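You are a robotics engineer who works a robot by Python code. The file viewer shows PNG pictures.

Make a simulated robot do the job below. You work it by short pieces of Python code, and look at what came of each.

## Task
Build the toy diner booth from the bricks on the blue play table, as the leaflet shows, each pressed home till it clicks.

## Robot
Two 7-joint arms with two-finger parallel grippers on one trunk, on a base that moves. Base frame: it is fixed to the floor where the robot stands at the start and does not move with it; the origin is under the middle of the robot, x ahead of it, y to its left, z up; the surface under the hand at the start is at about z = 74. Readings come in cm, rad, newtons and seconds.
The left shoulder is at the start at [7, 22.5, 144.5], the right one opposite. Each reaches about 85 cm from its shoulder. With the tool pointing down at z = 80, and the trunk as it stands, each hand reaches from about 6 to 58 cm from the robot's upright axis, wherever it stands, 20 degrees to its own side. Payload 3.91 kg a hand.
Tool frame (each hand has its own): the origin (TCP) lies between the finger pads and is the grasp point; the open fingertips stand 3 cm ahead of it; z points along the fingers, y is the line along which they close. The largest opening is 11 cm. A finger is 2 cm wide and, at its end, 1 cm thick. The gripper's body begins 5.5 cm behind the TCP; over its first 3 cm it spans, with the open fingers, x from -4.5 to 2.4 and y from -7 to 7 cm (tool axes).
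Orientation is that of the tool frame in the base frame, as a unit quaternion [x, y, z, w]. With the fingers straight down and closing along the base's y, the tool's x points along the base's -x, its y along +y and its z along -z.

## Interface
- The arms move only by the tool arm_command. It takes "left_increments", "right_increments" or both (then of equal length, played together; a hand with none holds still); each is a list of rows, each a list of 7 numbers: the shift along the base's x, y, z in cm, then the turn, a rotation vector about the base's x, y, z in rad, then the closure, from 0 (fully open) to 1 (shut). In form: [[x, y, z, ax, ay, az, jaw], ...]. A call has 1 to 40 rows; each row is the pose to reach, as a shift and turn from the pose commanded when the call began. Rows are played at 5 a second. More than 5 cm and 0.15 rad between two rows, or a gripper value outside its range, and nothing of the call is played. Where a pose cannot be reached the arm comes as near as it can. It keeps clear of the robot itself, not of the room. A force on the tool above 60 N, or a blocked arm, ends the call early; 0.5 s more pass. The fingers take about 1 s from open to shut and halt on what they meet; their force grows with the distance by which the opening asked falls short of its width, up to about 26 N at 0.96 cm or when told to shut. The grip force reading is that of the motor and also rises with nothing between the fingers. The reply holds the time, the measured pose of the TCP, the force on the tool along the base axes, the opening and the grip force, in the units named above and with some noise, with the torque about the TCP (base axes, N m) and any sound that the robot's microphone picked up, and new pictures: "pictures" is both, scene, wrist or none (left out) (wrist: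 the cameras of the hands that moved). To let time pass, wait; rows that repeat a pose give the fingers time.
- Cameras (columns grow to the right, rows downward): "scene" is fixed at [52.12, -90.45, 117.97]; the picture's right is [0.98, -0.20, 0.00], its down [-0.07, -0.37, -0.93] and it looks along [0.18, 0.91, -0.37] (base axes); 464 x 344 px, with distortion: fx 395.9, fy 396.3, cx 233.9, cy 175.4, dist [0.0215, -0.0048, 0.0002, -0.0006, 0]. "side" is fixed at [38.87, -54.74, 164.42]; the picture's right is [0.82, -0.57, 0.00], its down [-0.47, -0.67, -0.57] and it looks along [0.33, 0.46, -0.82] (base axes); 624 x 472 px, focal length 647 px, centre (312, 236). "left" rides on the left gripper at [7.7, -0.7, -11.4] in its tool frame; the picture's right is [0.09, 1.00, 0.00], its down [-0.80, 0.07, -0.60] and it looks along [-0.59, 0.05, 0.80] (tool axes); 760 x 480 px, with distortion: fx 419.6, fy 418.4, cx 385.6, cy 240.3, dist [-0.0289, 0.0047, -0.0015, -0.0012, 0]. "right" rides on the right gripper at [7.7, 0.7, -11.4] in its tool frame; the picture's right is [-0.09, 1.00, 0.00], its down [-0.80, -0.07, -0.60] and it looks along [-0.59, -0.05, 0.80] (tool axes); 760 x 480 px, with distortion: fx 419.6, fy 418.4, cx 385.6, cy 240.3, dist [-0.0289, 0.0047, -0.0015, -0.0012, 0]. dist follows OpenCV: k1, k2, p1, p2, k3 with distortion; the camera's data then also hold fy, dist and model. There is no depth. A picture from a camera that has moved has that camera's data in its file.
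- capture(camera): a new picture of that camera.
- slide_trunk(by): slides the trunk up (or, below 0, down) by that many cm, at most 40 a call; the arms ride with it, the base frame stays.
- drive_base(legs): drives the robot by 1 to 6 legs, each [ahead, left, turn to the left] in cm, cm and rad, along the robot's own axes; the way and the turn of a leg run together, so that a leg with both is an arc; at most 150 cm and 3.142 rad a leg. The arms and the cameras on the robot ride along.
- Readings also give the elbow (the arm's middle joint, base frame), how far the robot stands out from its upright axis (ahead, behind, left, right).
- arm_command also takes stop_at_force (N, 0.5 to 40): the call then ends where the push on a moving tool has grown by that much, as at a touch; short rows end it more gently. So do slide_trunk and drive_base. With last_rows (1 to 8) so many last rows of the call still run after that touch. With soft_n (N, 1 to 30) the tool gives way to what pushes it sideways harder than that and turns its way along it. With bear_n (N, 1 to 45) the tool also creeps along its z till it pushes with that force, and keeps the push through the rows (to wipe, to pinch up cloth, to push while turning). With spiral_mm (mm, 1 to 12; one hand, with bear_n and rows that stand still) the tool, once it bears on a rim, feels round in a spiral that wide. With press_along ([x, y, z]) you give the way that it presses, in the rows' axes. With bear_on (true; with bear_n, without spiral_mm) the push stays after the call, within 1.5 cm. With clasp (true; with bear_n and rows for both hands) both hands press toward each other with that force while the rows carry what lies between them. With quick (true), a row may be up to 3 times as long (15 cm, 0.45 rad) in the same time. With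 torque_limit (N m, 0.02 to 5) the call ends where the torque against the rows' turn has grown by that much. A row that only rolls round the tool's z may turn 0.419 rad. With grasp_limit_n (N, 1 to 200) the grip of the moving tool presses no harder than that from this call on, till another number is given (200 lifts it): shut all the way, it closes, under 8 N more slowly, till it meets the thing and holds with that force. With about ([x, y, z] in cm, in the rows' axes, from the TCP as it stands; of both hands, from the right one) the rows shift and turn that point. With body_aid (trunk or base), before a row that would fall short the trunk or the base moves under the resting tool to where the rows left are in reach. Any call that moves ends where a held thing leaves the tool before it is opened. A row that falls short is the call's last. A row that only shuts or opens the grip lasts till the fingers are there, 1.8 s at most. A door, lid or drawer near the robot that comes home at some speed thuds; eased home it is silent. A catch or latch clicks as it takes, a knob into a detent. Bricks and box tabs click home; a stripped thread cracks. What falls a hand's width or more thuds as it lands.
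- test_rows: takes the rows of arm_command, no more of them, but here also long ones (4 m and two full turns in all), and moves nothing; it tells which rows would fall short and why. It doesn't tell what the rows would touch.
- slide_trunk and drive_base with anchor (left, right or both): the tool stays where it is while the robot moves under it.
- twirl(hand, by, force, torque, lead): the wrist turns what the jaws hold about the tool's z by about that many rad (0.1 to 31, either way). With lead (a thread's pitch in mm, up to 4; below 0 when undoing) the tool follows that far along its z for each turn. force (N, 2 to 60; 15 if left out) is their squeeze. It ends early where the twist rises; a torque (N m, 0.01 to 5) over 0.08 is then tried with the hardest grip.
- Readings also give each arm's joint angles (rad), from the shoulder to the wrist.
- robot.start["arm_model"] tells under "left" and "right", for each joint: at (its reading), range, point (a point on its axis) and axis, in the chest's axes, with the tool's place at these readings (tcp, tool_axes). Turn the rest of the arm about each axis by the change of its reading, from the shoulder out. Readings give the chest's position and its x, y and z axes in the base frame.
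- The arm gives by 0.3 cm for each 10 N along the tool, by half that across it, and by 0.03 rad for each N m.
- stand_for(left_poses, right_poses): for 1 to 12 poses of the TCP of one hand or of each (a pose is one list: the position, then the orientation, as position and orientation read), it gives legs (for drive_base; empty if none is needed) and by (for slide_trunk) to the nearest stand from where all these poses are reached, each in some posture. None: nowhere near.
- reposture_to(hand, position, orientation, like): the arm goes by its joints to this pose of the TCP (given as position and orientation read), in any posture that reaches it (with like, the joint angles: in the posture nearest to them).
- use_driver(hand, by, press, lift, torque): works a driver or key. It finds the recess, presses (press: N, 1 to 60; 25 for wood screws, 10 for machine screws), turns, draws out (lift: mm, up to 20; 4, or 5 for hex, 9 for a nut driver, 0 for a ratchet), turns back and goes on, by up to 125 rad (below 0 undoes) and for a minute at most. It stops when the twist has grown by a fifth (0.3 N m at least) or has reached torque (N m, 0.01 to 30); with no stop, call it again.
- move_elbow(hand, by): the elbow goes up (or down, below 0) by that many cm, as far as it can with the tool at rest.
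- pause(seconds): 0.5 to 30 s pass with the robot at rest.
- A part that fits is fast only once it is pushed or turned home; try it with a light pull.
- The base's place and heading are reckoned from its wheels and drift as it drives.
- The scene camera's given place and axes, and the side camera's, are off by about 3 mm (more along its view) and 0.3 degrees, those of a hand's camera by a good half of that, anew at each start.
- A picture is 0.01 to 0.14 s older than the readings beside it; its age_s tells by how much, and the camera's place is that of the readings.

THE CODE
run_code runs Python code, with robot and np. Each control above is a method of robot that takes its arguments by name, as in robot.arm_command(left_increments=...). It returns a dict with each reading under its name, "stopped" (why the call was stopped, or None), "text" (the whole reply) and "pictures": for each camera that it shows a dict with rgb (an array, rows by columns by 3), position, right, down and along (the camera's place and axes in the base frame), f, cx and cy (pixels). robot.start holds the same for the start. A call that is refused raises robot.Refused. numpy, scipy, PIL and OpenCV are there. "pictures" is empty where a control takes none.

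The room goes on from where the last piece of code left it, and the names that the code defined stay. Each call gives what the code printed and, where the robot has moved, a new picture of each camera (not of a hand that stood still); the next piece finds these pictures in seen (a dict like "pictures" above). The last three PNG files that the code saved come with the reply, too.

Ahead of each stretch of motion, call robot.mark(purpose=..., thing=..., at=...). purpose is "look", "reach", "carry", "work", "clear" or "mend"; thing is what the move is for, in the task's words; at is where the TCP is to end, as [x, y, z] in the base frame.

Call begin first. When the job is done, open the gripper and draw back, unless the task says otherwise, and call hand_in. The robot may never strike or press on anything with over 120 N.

Request:
begin()

```text
The code runs in /workdir/runs/start0.
clock: 0.0
left_position: [41.06, 16.76, 95.32]
left_orientation: [0.0, 1.0, 0.001, -0.001]
left_wrist_force: [0.4, -0.9, 0.2]
left_ft_torque: [0.0, -0.01, 0.03]
left_finger_gap: 11.01
left_grip_force: 0.0
left_joint angles: [-0.122, 0.028, -0.188, 1.751, 0.079, -1.625, 0.112]
left_elbow: [5.23, 22.98, 114.51]
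right_position: [40.21, -18.76, 95.35]
right_orientation: [0.001, 1.0, -0.001, -0.001]
right_wrist_force: [-0.2, 0.7, -0.2]
right_ft_torque: [0.03, -0.03, 0.02]
right_finger_gap: 11.02
right_grip_force: 0.0
right_joint angles: [-0.162, 0.017, -0.108, 1.785, -0.017, -1.621, 0.127]
right_elbow: [4.22, -22.79, 114.61]
trunk travel left (down, up): [-94.0, 0.0]
robot x, y, heading: [-0.09, -0.15, 0.005]
stands out: [45.6, 26.5, 28.3, 28.2]
chest position: [0.26, -0.02, 144.49]
chest axes: [[1.0, 0.0, -0.0025], [0.0, 1.0, 0.0], [0.0025, 0.0, 1.0]]
at 0 s; pictures: scene, right, left, side
```

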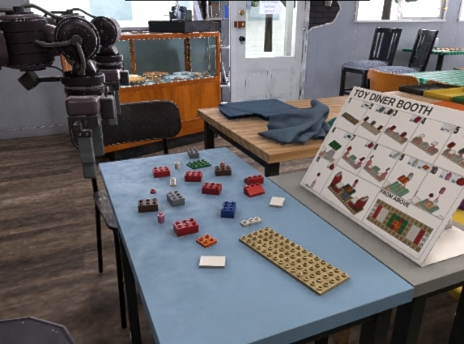

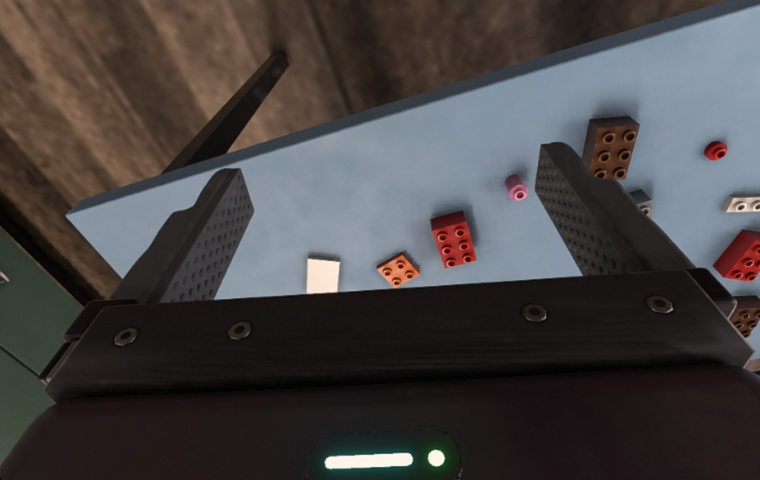

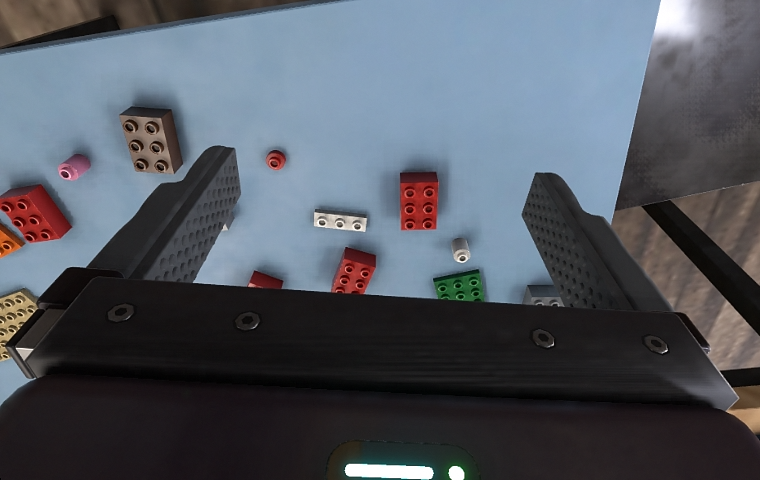

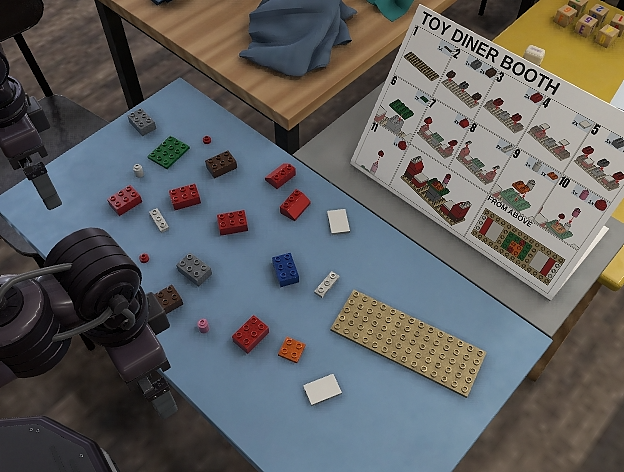

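```python
import numpy as np, cv2, os
from PIL import Image
print(robot.start.keys())
P=robot.start['pictures']
for k,v in P.items():
    print(k,{a:(b if a!='rgb' else b.shape) for a,b in v.items()})
print(robot.start['arm_model'])
def save(a,name,s=1):
    if s!=1: a=cv2.resize(a,None,fx=s,fy=s,interpolation=cv2.INTER_CUBIC)
    Image.fromarray(a).save(name)
save(P['side']['rgb'][0:310,340:624],'leaf_side.png',4)
save(P['scene']['rgb'][80:275,290:464],'leaf_scene.png',6)
save(P['side']['rgb'][90:420,90:500],'table_side.png',3)
print(os.getcwd(),os.listdir('.'))
```

```text
dict_keys(['stopped', 'text', 'clock', 'left_position', 'left_orientation', 'left_wrist_force', 'left_ft_torque', 'left_finger_gap', 'left_grip_force', 'left_joint angles', 'left_elbow', 'right_position', 'right_orientation', 'right_wrist_force', 'right_ft_torque', 'right_finger_gap', 'right_grip_force', 'right_joint angles', 'right_elbow', 'trunk travel left (down, up)', 'robot x, y, heading', 'stands out', 'chest position', 'chest axes', 'pictures', 'arm_model'])
scene {'position': array([ 52.12, -90.45, 117.97]), 'right': array([ 0.9808, -0.1953,  0.    ]), 'down': array([-0.0732, -0.3676, -0.9271]), 'along': array([ 0.181 ,  0.9092, -0.3748]), 'f': 395.9, 'cx': 233.9, 'cy': 175.4, 'fy': 396.3, 'dist': array([ 0.0215, -0.0048,  0.0002, -0.0006,  0.    ]), 'model': 'radial', 'age_s': 0.107, 'rgb': (344, 464, 3)}
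right {'position': array([ 32.53, -18.08, 106.68]), 'right': array([ 0.0869,  0.9962, -0.0012]), 'down': array([ 0.8012, -0.0692,  0.5942]), 'along': array([ 0.5919, -0.0526, -0.8043]), 'f': 419.6, 'cx': 385.6, 'cy': 240.3, 'fy': 418.4, 'dist': array([-0.0289,  0.0047, -0.0015, -0.0012,  0.    ]), 'model': 'radial', 'age_s': 0.111, 'rgb': (480, 760, 3)}
left {'position': array([ 33.3 ,  16.05, 106.75]), 'right': array([-8.830e-02,  9.961e-01,  7.000e-04]), 'down': array([0.8015, 0.0706, 0.5937]), 'along': array([ 0.5914,  0.053 , -0.8047]), 'f': 419.6, 'cx': 385.6, 'cy': 240.3, 'fy': 418.4, 'dist': array([-0.0289,  0.0047, -0.0015, -0.0012,  0.    ]), 'model': 'radial', 'age_s': 0.097, 'rgb': (480, 760, 3)}
side {'position': array([ 38.87, -54.74, 164.42]), 'right': array([ 0.8183, -0.5748,  0.    ]), 'down': array([-0.4732, -0.6737, -0.5676]), 'along': array([ 0.3263,  0.4645, -0.8233]), 'f': 646.7, 'cx': 312.0, 'cy': 236.0, 'age_s': 0.123, 'rgb': (472, 624, 3)}
{'left': {'at': [-0.12182, 0.02775, -0.18762, 1.75022, 0.07837, -1.62403, 0.11135], 'range': [[-1.15192, 2.96706], [-0.40143, 2.56563], [-2.56563, 2.56563], [0.03491, 2.51327], [-1.46608, 1.46608], [-2.00713, 2.00713], [-3.00197, 3.00197]], 'point': [[6.65, 15.51, 0.03], [6.65, 22.51, 0.03], [5.57, 22.76, -8.9], [5.03, 22.97, -29.99], [33.08, 17.58, -30.36], [40.52, 16.75, -29.93], [40.54, 16.75, -35.43]], 'axis': [[0.0, -1.0, 0.0], [0.9929, 0.0, -0.119], [0.119, -0.0277, 0.9925], [-0.1885, -0.9821, -0.0048], [-0.0569, 0.006, 0.9984], [-0.1111, -0.9938, -0.0004], [-0.004, 0.0001, 1.0]], 'slides': [False, False, False, False, False, False, False], 'tcp': [40.6, 16.75, -48.93], 'tool_axes': [[-1.0, -0.0001, -0.004], [-0.0001, 1.0, -0.0001], [0.004, -0.0001, -1.0]]}, 'right': {'at': [-0.16232, 0.0171, -0.10838, 1.78617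, -0.0171, -1.62141, 0.12689], 'range': [[-1.15192, 2.96706], [-0.40143, 2.56563], [-2.56563, 2.56563], [0.03491, 2.51327], [-1.46608, 1.46608], [-2.00713, 2.00713], [-3.00197, 3.00197]], 'point': [[6.65, -15.49, 0.04], [6.65, -22.49, 0.04], [5.21, -22.65, -8.85], [3.83, -22.79, -29.9], [32.23, -19.66, -30.34], [39.66, -18.71, -29.93], [39.68, -18.71, -35.43]], 'axis': [[0.0, -1.0, 0.0], [-0.9873, 0.0, 0.1592], [-0.1591, -0.0171, -0.9871], [0.1096, -0.994, -0.0004], [0.0542, 0.0064, -0.9985], [0.1265, -0.992, 0.0005], [0.0039, 0.0, -1.0]], 'slides': [False, False, False, False, False, False, False], 'tcp': [39.73, -18.71, -48.93], 'tool_axes': [[-1.0, 0.0001, -0.0039], [0.0001, 1.0, 0.0], [0.0039, 0.0, -1.0]]}}
/workdir/runs/start0 ['now.json', '.link', 'leaf_side.png', '.new', 'leaf_scene.png', '.mark', '.shown', 'printed.txt', 'pics', 'table_side.png']
at 0 s; pictures: leaf_side.png, leaf_scene.png, table_side.png
```

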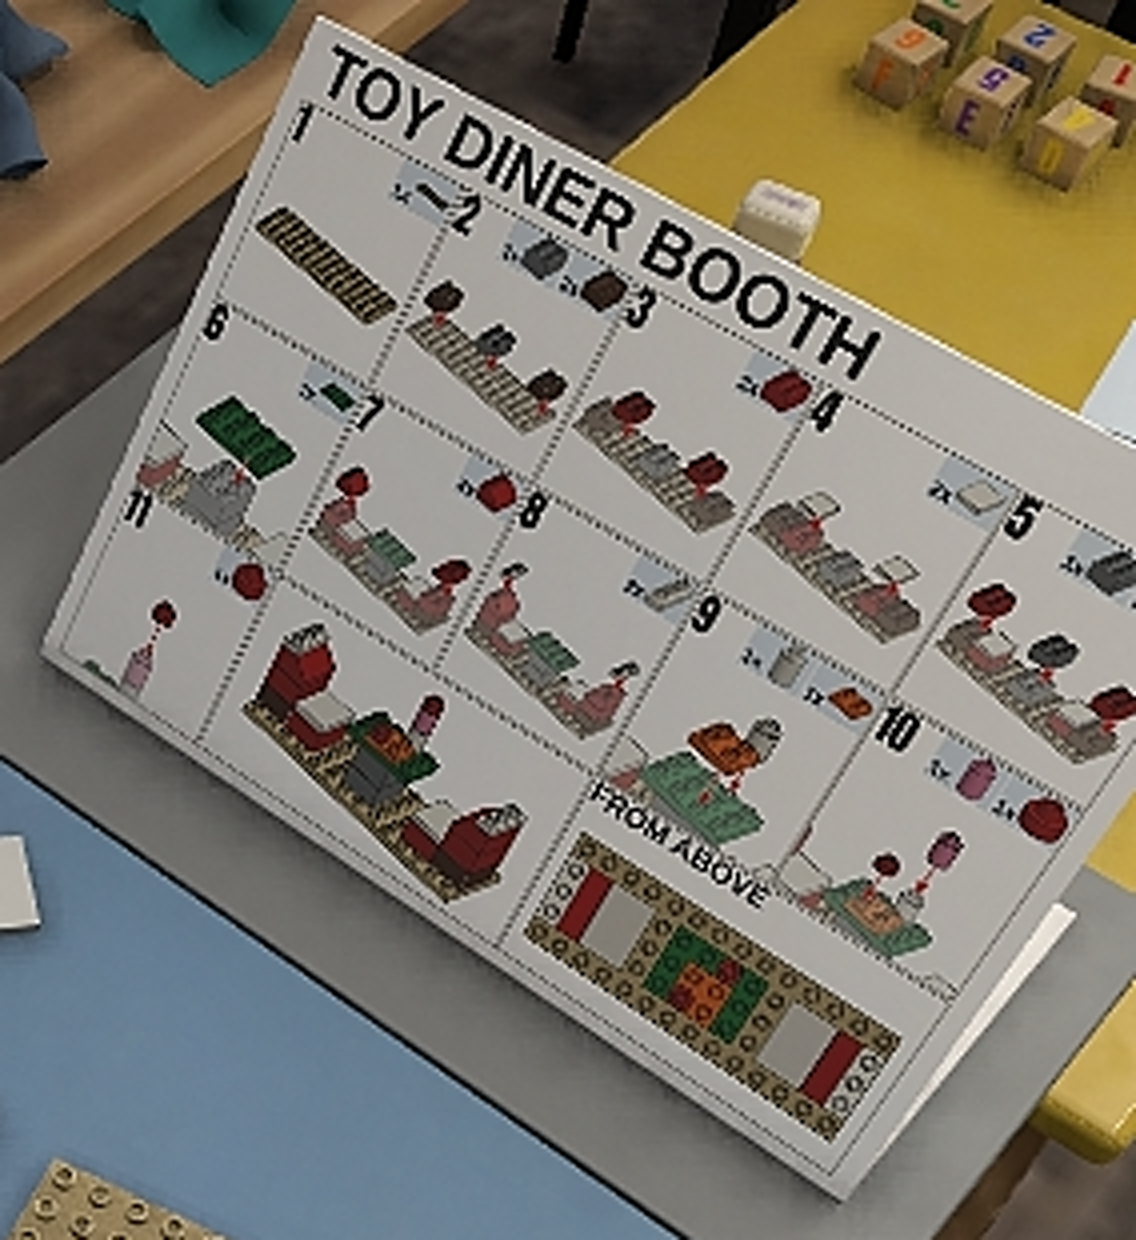

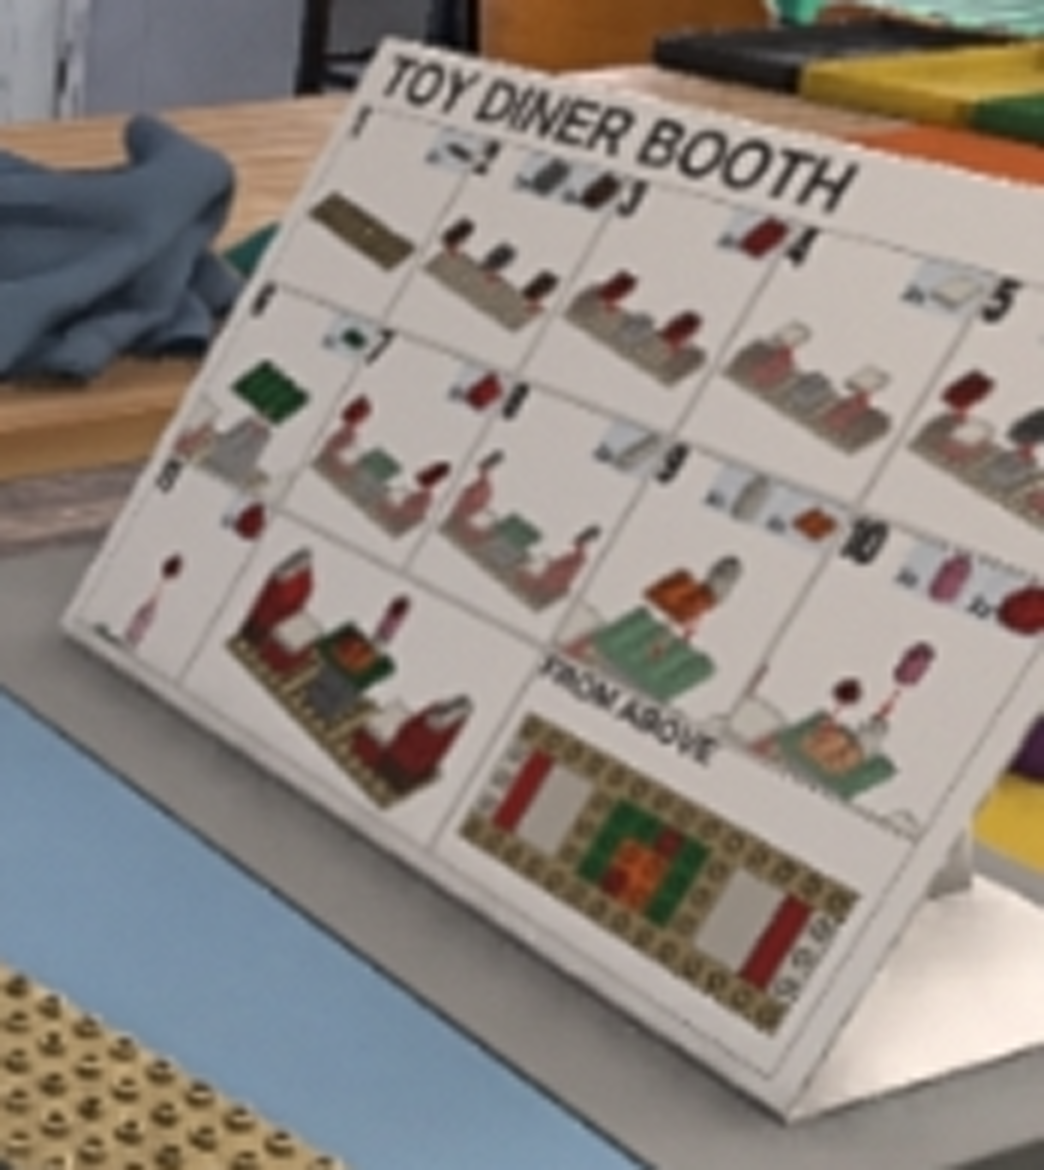

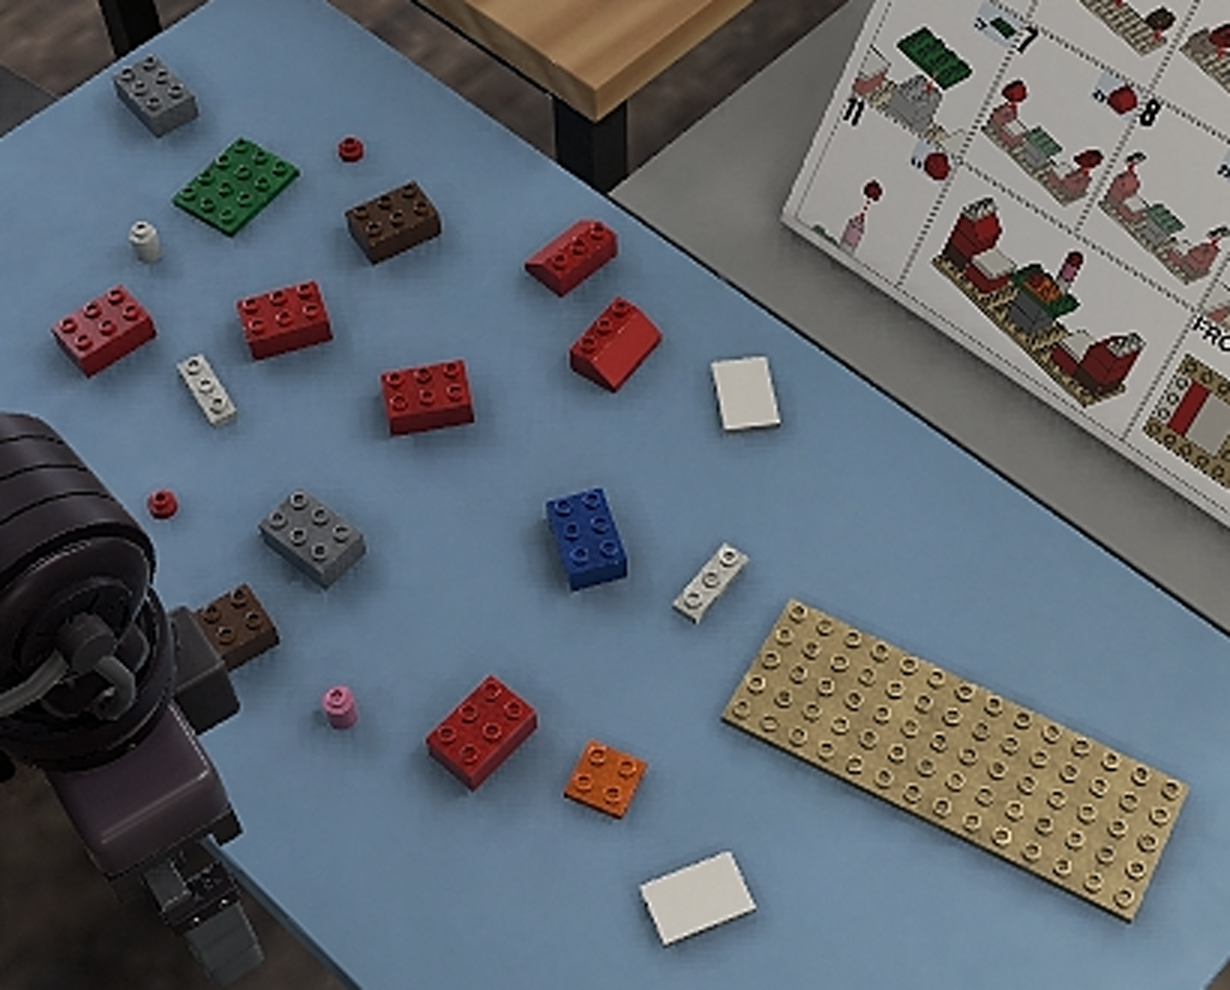

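```python
from scipy.spatial.transform import Rotation as R
def camR(c): 
    M=np.array([c['right'],c['down'],c['along']],float)
    u,s,vt=np.linalg.svd(M); return u@vt
def K(c): return np.array([[c['f'],0,c['cx']],[0,c.get('fy',c['f']),c['cy']],[0,0,1.]])
def D(c): return np.array(c.get('dist',np.zeros(5)),float)
def proj(c,X):
    X=np.asarray(X,float); sh=X.shape[:-1]
    Y=(X.reshape(-1,3)-c['position'])@camR(c).T
    x=Y[:,0]/Y[:,2]; y=Y[:,1]/Y[:,2]; k1,k2,p1,p2,k3=D(c)
    r2=x*x+y*y; f=1+k1*r2+k2*r2**2+k3*r2**3
    xd=x*f+2*p1*x*y+p2*(r2+2*x*x); yd=y*f+p1*(r2+2*y*y)+2*p2*x*y
    k=K(c)
    return np.stack([k[0,0]*xd+k[0,2],k[1,1]*yd+k[1,2]],-1).reshape(sh+(2,))
def ray(c,uv):
    uv=np.asarray(uv,float).reshape(-1,1,2)
    n=cv2.undistortPoints(uv,K(c),D(c)).reshape(-1,2)
    d=np.c_[n,np.ones(len(n))]@camR(c)
    return d/np.linalg.norm(d,axis=1,keepdims=True)
def onz(c,uv,z):
    d=ray(c,uv); t=(z-c['position'][2])/d[:,2]
    return np.squeeze(c['position']+d*t[:,None])
def tri(obs):
    A=np.zeros((3,3));b=np.zeros(3)
    for c,uv in obs:
        d=ray(c,uv)[0];M=np.eye(3)-np.outer(d,d);A+=M;b+=M@c['position']
    X=np.linalg.solve(A,b)
    return X,[np.round(proj(c,X)-uv,1) for c,uv in obs]
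def cap(name,n=1):
    acc=[]
    for i in range(n):
        r=robot.capture(camera=name)
        c=r['pictures'][name] if 'pictures' in r else r
        acc.append(c['rgb'].astype(np.float32))
    c=dict(c); c['rgb']=np.clip(np.mean(acc,0)+.5,0,255).astype(np.uint8); c['f32']=np.mean(acc,0)
    return c
S0=cap('side',8); C0=cap('scene',8); L0=cap('left',4); R0=cap('right',4)
def rect(c,O,ex,ey,w,h,ppc,interp=cv2.INTER_CUBIC):
    u,v=np.meshgrid(np.arange(int(w*ppc))/ppc,np.arange(int(h*ppc))/ppc)
    X=np.array(O)+u[...,None]*np.array(ex)+v[...,None]*np.array(ey)
    uv=proj(c,X).astype(np.float32)
    return cv2.remap(c['rgb'],uv[...,0],uv[...,1],interp)
# leaflet corners
for a,b in [((340+318/4,16/4),(290+385/6,80+38/6)),((340+42/4,652/4),(290+62/6,80+628/6)),((340+846/4,1200/4),(290+790/6,80+1120/6))]:
    print(tri([(S0,np.array(a)-.4),(C0,np.array(b)-.4)]))
# baseplate corners
for a,b in [((90+792/3,90+600/3),(270,227)),((90+722/3,90+716/3),(239,238)),((90+1131/3,90+916/3),(320,293)),((90+1189/3,90+785/3),(349,277))]:
    print(tri([(S0,np.array(a)-.4),(C0,np.array(b))]))
```

```text
(array([104.42055862,   8.56998138, 100.30599009]), [array([ 0.6, -0.4]), array([-0.4,  0.2])])
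(array([89.90871674,  5.55020908, 74.20887092]), [array([ 0.6, -0.4]), array([-0.4,  0.2])])
(array([ 98.75926928, -35.70028602,  74.18183147]), [array([ 0.6, -0.3]), array([-0.6,  0.2])])
(array([ 74.59892   , -16.20834471,  74.23491455]), [array([ 2.6, -1.7]), array([-2.1,  0.7])])
(array([ 67.11398243, -19.69650431,  74.46874519]), [array([ 1. , -0.8]), array([-0.9,  0.3])])
(array([ 76.92162875, -39.65730787,  74.44183991]), [array([ 0.8, -0.5]), array([-0.8,  0.3])])
(array([ 83.99747299, -36.22860331,  74.23273579]), [array([ 0.3, -0.2]), array([-0.3,  0.1])])
at 0 s; pictures: none, as the robot has not moved
```

```python
A=np.array([104.42,8.57,100.31]);B=np.array([89.91,5.55,74.21]);Cc=np.array([98.76,-35.70,74.18])
ex=(Cc-B)/np.linalg.norm(Cc-B); ey=(B-A); ey-=ex*(ey@ex); ey/=np.linalg.norm(ey)
LEAF=(A,ex,ey)
print(np.linalg.norm(Cc-B),np.linalg.norm(B-A))
save(rect(S0,A-ex-ey,ex,ey,44,32,34),'leaf_rect.png')
save(rect(C0,A-ex-ey,ex,ey,44,32,34),'leaf_rect2.png')
# top view: picture up = +x, left = +y
save(rect(S0,[95,40,75.5],[0,-1,0],[-1,0,0],100,65,15),'top.png')
```

```text
42.18869398310405 30.014504826833317
at 0 s; pictures: leaf_rect.png, leaf_rect2.png, top.png
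```

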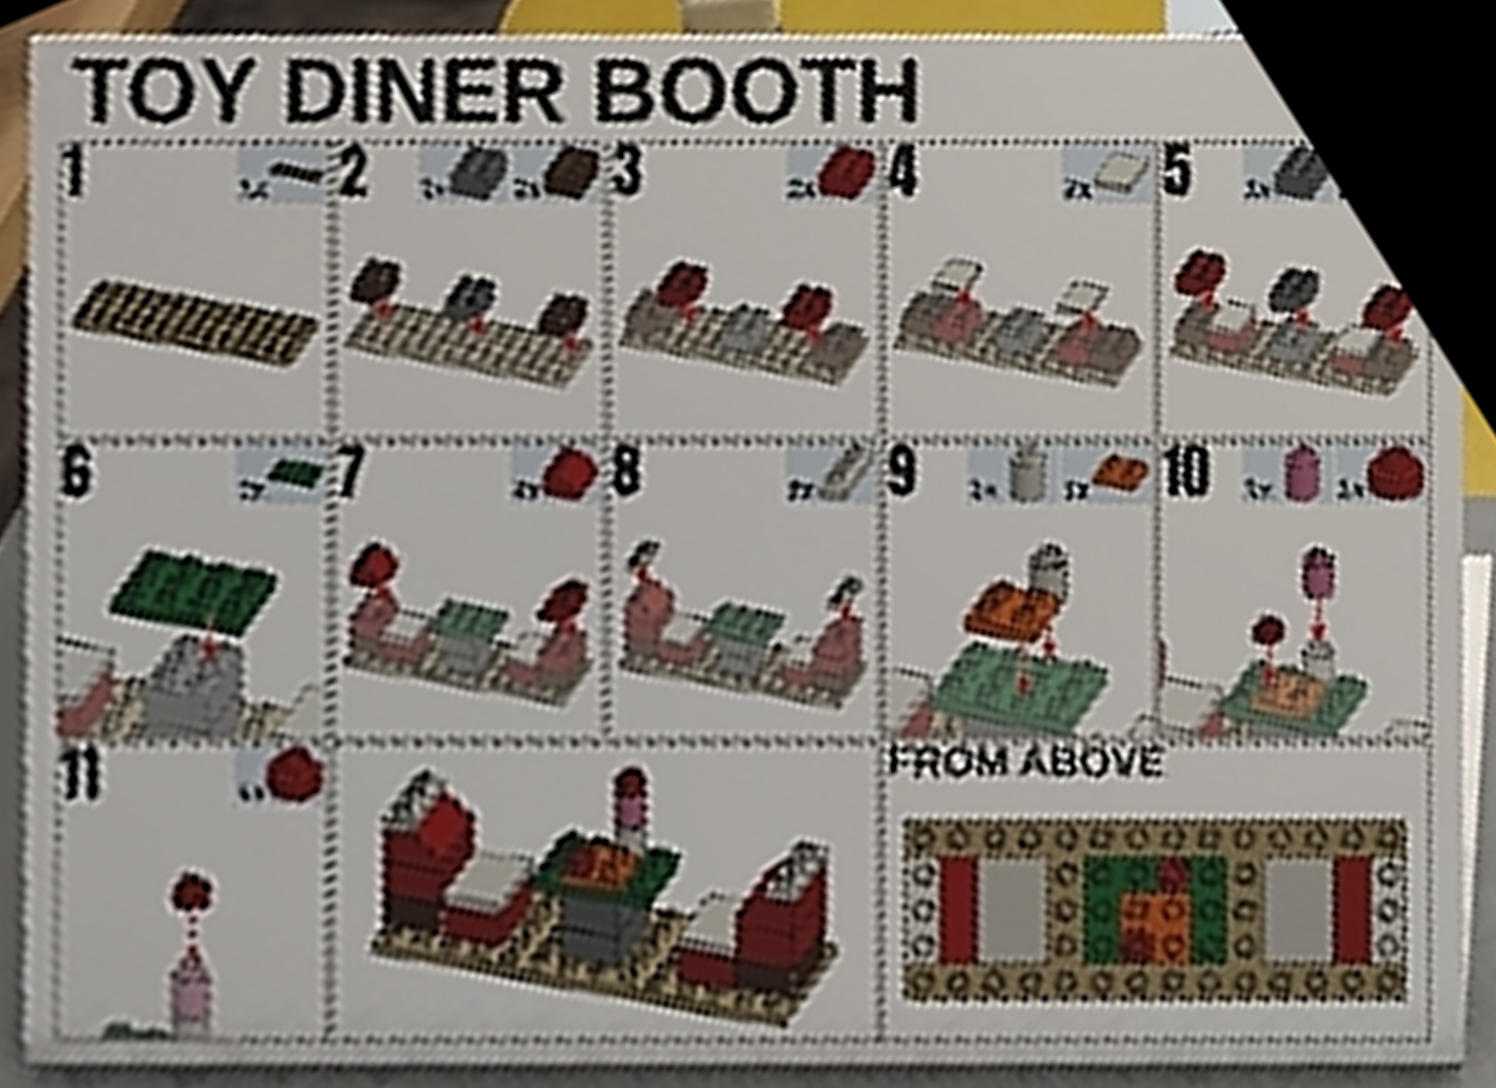

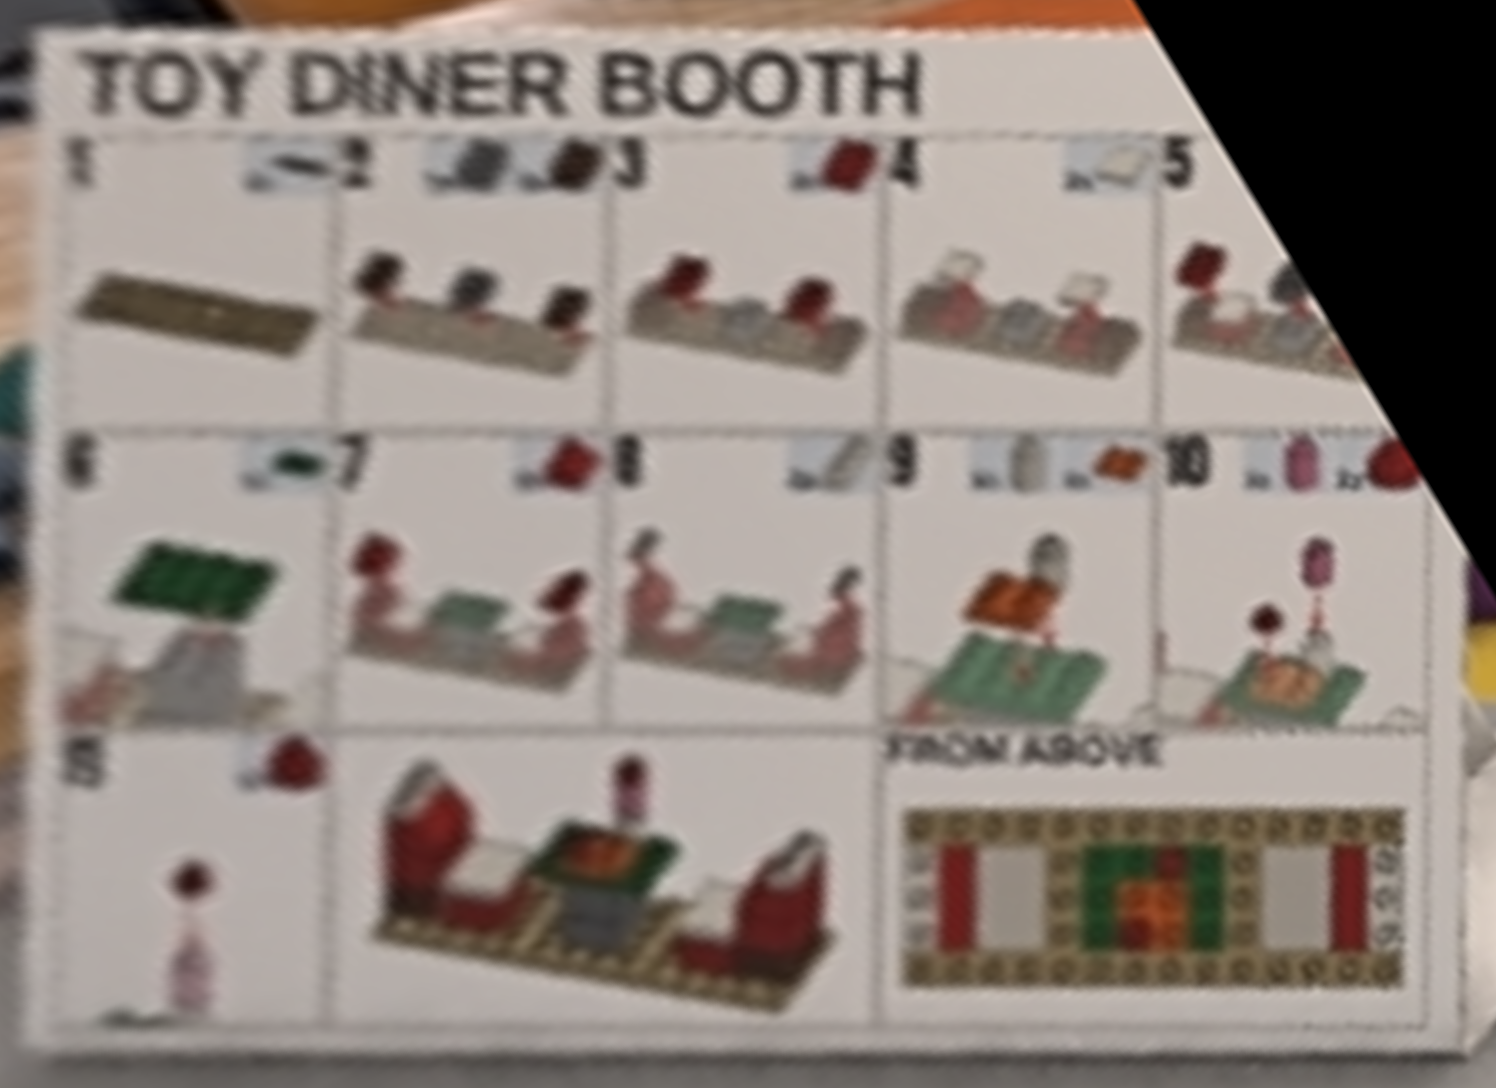

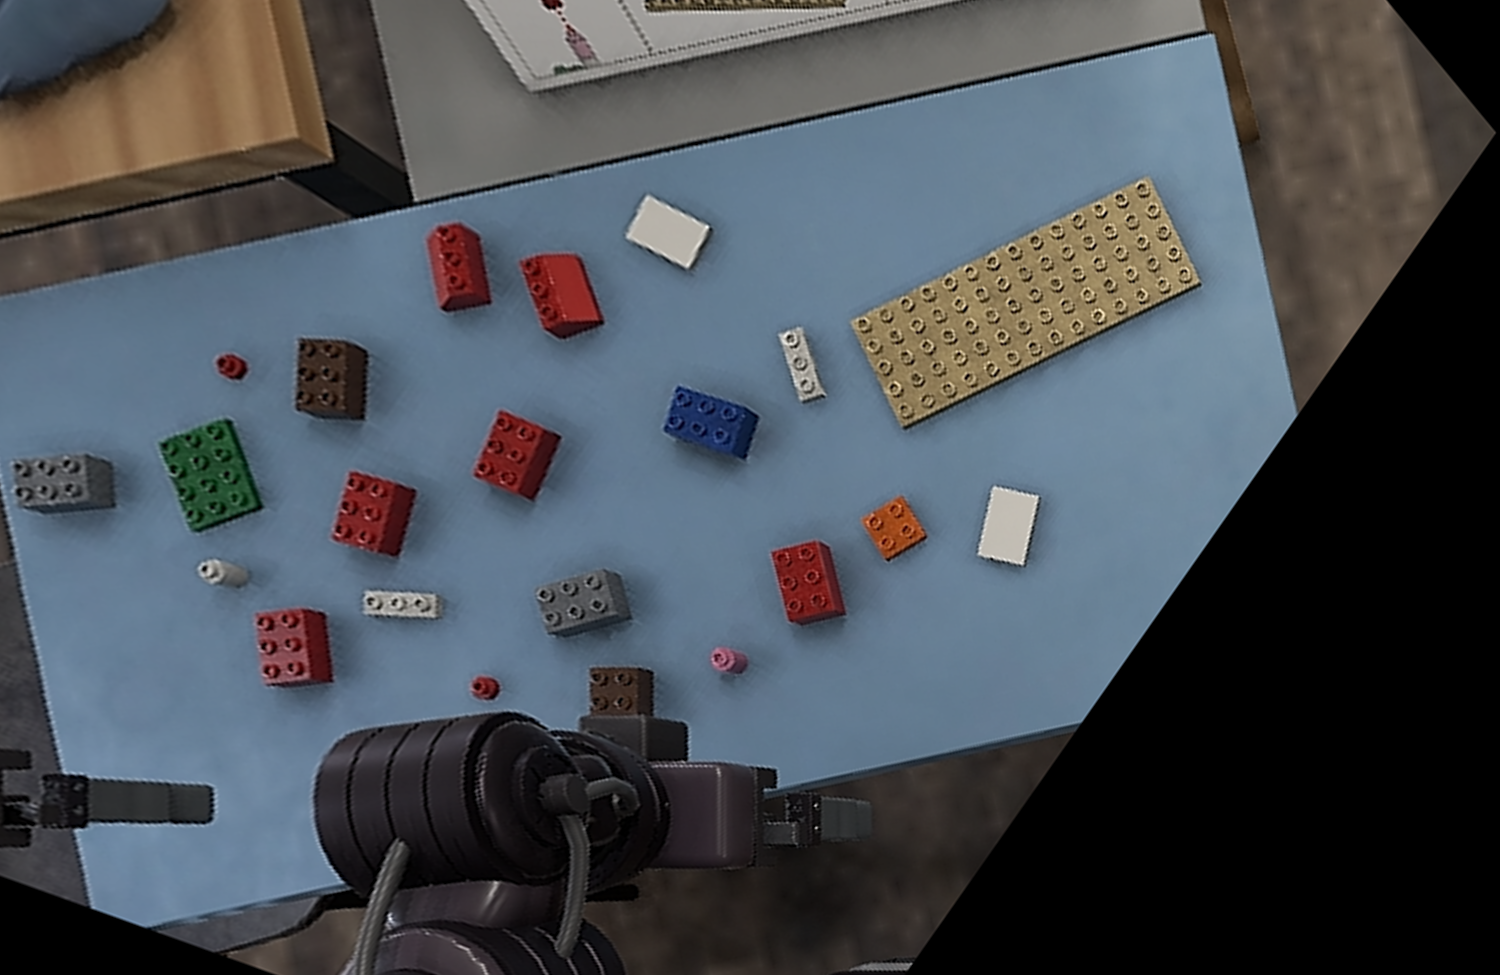

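```python
save(rect(S0,A+ex*8+ey*20,ex,ey,34,10,48,cv2.INTER_LANCZOS4),'a.png')
save(S0['rgb'][40:472,0:260],'b.png',3)
save(C0['rgb'],'c.png',3)
```

```text
at 0 s; pictures: a.png, b.png, c.png
```

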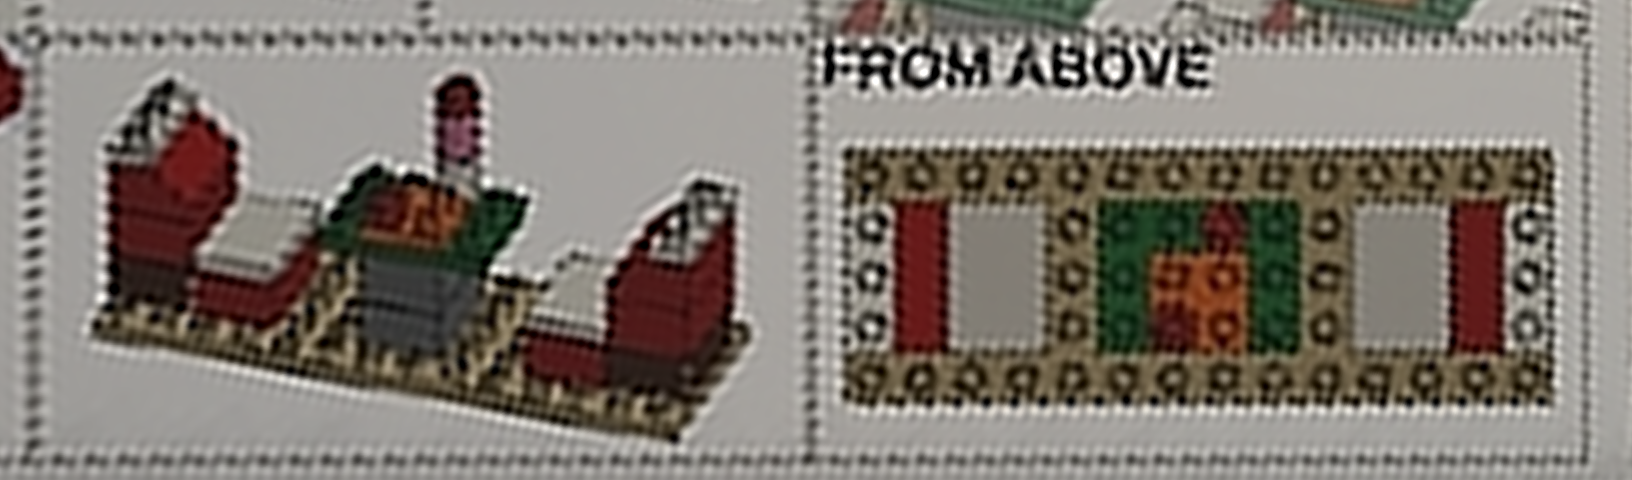

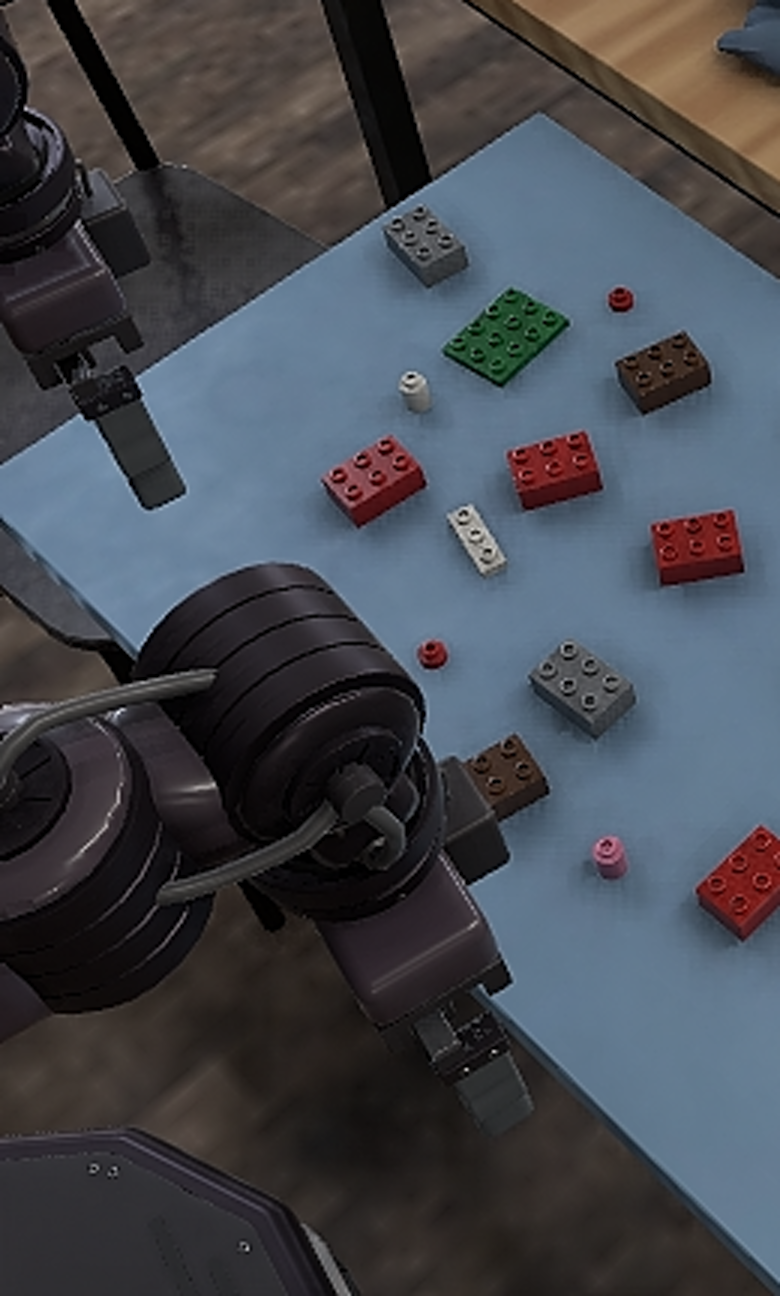

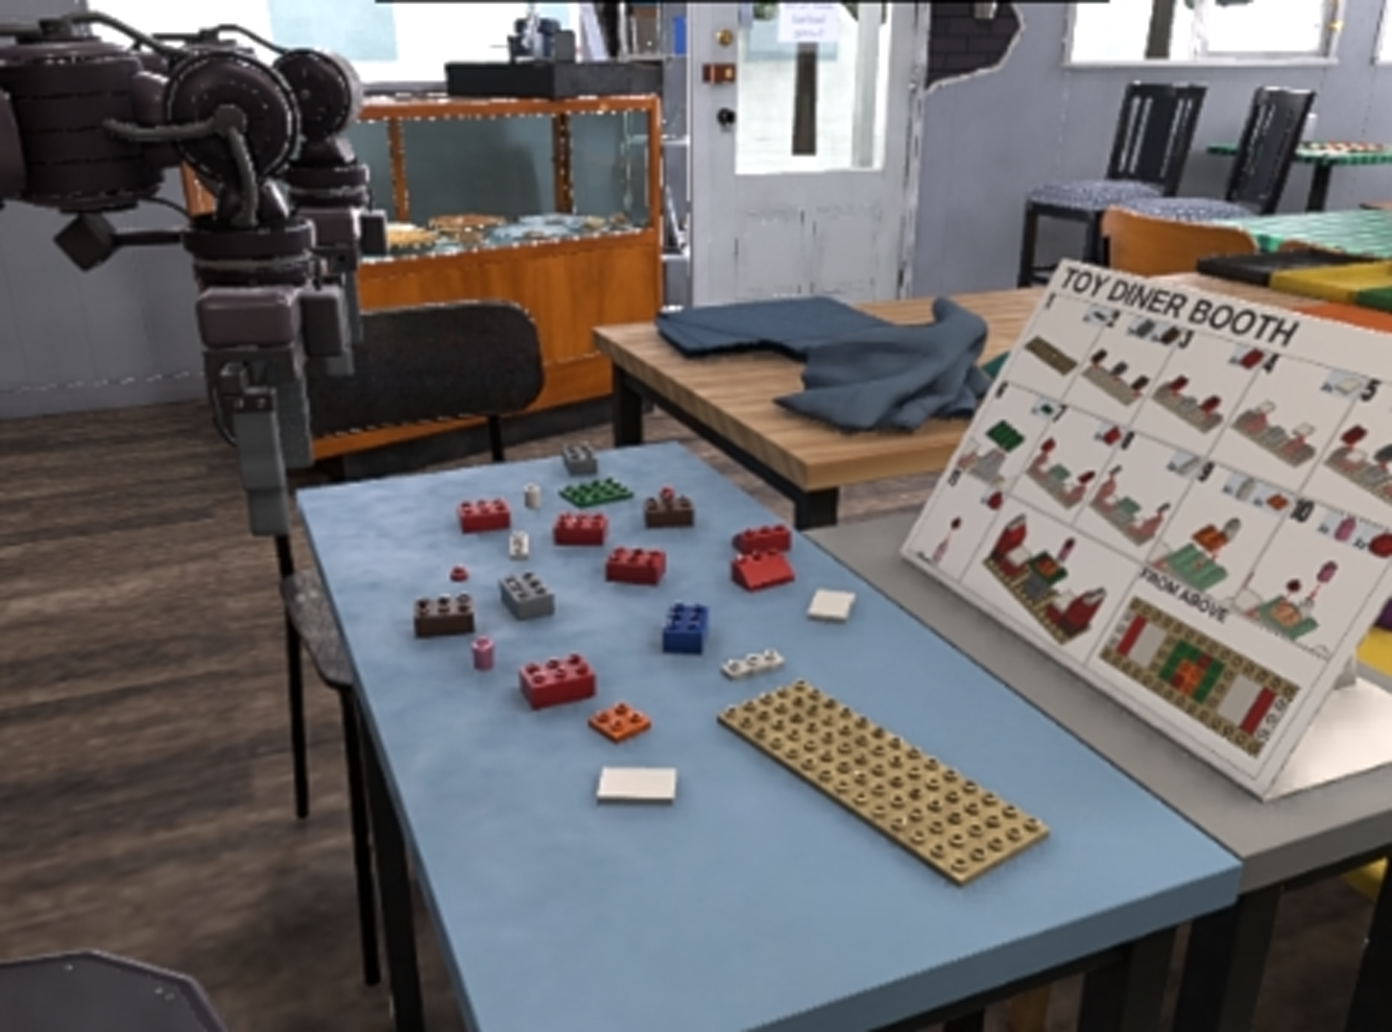

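```python
print('base',tri([(S0,np.array([132/3,40+1130/3])),(C0,np.array([90/3,952/3]))]))
print('base',tri([(S0,np.array([295/3,40+1215/3])),(C0,np.array([187/3,985/3]))]))
print('tab corner far left',tri([(S0,np.array([541/3,40+114/3])),(C0,np.array([672/3,443/3]))]))
print('tab corner far right',tri([(S0,np.array([552,341])),(C0,np.array([1242/3,864/3]))]))
print('near left',onz(C0,[297/3,490/3],74),onz(R0,[68,213],74))
print('leg foot right',onz(R0,[283,55],0), 'chair foot',onz(C0,[372/3,985/3],0),onz(C0,[302/3,818/3],0))
def top2w(u,v,z):
    X=np.array([95-v/15,40-u/15,75.5]); return onz(S0,proj(S0,X),z)
# rough part list from top view: stud-top centres
rough={'grayA':(48,479,76.3),'green':(207,473,75),'rr1':(228,363,75),'brownA':(319,373,76.3),'wround':(210,569,76.3),'redA':(279,645,76.3),'redB':(362,510,76.3),'redC':(504,450,76.3),
'w13A':(397,602,75),'rr2':(482,685,75),'grayB':(574,598,76.3),'brownB':(612,703,76.3),'pink':(721,658,76.3),'redD':(799,579,76.3),'orange':(891,526,75),'tileA':(1008,525,74.64),'tileB':(668,231,74.64),'w13B':(799,363,75),'slopeA':(450,258,76.3),'slopeB':(540,290,76.3),'blue':(702,417,76.3),'base':(1023,301,75)}
for k,v in rough.items(): print(k,np.round(top2w(*v),1))
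```

```text
base (array([17.19380973,  8.522477  , 40.27477321]), [array([-13. ,  17.2]), array([14.3, -6.7])])
base (array([25.91576351, -2.74888463, 43.36377438]), [array([-5.3,  6.3]), array([ 5.7, -2.4])])
tab corner far left (array([75.34307517, 44.26366319, 73.56108293]), [array([-0.2,  0.2]), array([ 0.1, -0.1])])
tab corner far right (array([ 93.82661699, -40.74241231,  73.78735165]), [array([ 1.1, -0.5]), array([-1. ,  0.3])])
near left [33.10411812 34.71417658 74.        ] [ 50.88622993 -49.57795267  74.        ]
leg foot right [ 53.91446275 -44.68058846   0.        ] chair foot [33.09895728 42.25639487  0.        ] [19.66026151 83.11541165  0.        ]
grayA [62.8 36.  76.3]
green [63.6 26.7 75. ]
rr1 [71.  25.2 75. ]
brownA [69.9 18.1 76.3]
wround [56.9 25.3 76.3]
redA [51.9 20.7 76.3]
redB [60.8 15.2 76.3]
redC [64.8  5.8 76.3]
w13A [55.  13.9 75. ]
rr2 [49.4  8.2 75. ]
grayB [55.   1.2 76.3]
brownB [48.  -1.3 76.3]
pink [51.  -8.5 76.3]
redD [ 56.2 -13.6  76.3]
orange [ 60.1 -19.2  75. ]
tileA [ 60.2 -26.9  74.6]
tileB [80.  -4.  74.6]
w13B [ 71. -13.  75.]
slopeA [77.4  9.4 76.3]
slopeB [75.3  3.5 76.3]
blue [66.9 -7.2 76.3]
base [ 75.1 -28.1  75. ]
at 0 s; pictures: none, as the robot has not moved
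```

```python
for h in (25,30,35,40,45):
    print(h,'side',np.round(onz(S0,[[0,40+1135/3],[132/3,40+1130/3],[295/3,40+1215/3],[360/3,40+1296/3]],h)[:,:2],1).tolist(),'scene',np.round(onz(C0,[[0,963/3],[90/3,952/3],[187/3,985/3],[230/3,1030/3]],h)[:,:2],1).tolist())
AM=robot.start['arm_model']
def fk_chest(hand,q,allpts=False):
    m=AM[hand]; Rm=np.eye(3); t=np.zeros(3); pts=[];axs=[]
    for i in range(7):
        p=Rm@np.array(m['point'][i])+t; a=Rm@np.array(m['axis'][i]); a/=np.linalg.norm(a)
        pts.append(p);axs.append(a)
        Ri=R.from_rotvec(a*(q[i]-m['at'][i])).as_matrix()
        Rm=Ri@Rm; t=Ri@(t-p)+p
    tcp=Rm@np.array(m['tcp'])+t; Rt=Rm@np.array(m['tool_axes']).T
    return (tcp,Rt,np.array(pts),np.array(axs)) if allpts else (tcp,Rt)
def Rdown(yaw): return R.from_euler('z',yaw).as_matrix()@np.diag([-1.,1,-1])
from scipy.optimize import least_squares
def ik(hand,p,Rt,q0=None,w=0.02):
    m=AM[hand]; rg=np.array(m['range']); q0=np.array(m['at']) if q0 is None else np.array(q0)
    def f(q):
        t,Rr=fk_chest(hand,q)
        return np.r_[t-p,30*R.from_matrix(Rr@Rt.T).as_rotvec(),w*(q-q0)]
    s=least_squares(f,np.clip(q0,rg[:,0]+.06,rg[:,1]-.06),bounds=(rg[:,0]+.05,rg[:,1]-.05),max_nfev=60)
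    return s.x,np.linalg.norm(s.fun[:6])
print(fk_chest('right',robot.start['right_joint angles']))
q=lambda yaw:list(R.from_matrix(Rdown(yaw)).as_quat())
poses=[[62.8,36,78]+q(0),[51.9,20.7,78]+q(0),[80,-4,77]+q(0),[79.5,-37,78]+q(-1.12),[79.5,-37,90]+q(-1.12),[48,-1.3,78]+q(0)]
try: print(robot.stand_for(right_poses=poses))
except Exception as e: print(e)
try: print(robot.stand_for(right_poses=poses[2:],left_poses=[poses[0],poses[1],poses[3],poses[4]]))
except Exception as e: print(e)
```

```text
25 side [[10.2, 23.5], [18.3, 18.3], [25.4, 5.7], [26.8, -2.1]] scene [[-2.6, 25.7], [6.5, 25.5], [17.9, 18.1], [23.4, 10.6]]
30 side [[11.3, 20.7], [19.0, 15.7], [25.9, 3.6], [27.2, -4.0]] scene [[0.3, 19.5], [8.9, 19.3], [19.7, 12.3], [24.9, 5.2]]
35 side [[12.3, 17.9], [19.8, 13.1], [26.4, 1.4], [27.6, -5.8]] scene [[3.3, 13.2], [11.4, 13.1], [21.6, 6.4], [26.5, -0.2]]
40 side [[13.3, 15.1], [20.5, 10.5], [26.9, -0.8], [28.1, -7.7]] scene [[6.2, 7.0], [13.8, 6.8], [23.4, 0.6], [28.0, -5.7]]
45 side [[14.3, 12.3], [21.2, 7.8], [27.4, -2.9], [28.5, -9.6]] scene [[9.2, 0.7], [16.3, 0.6], [25.3, -5.2], [29.6, -11.1]]
(array([ 39.73313001, -18.72314625, -48.96129645]), array([[-1.00000135e+00,  7.00192328e-04,  3.46957807e-03],
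       [ 7.00081378e-04,  9.99999759e-01, -3.43374486e-05],
       [-3.46960128e-03, -3.22980171e-05, -1.00000159e+00]]))
{'stopped': None, 'text': 'legs: [[22.5, 0.0, 0.0], [0.0, 0.0, 1.047]]\nby: -20.0', 'legs': [[22.5, 0.0, 0.0], [0.0, 0.0, 1.047]], 'by': -20.0, 'pictures': {}}
{'stopped': None, 'text': 'legs: None\nby: None', 'legs': None, 'by': None, 'pictures': {}}
at 0 s; pictures: scene, side
```

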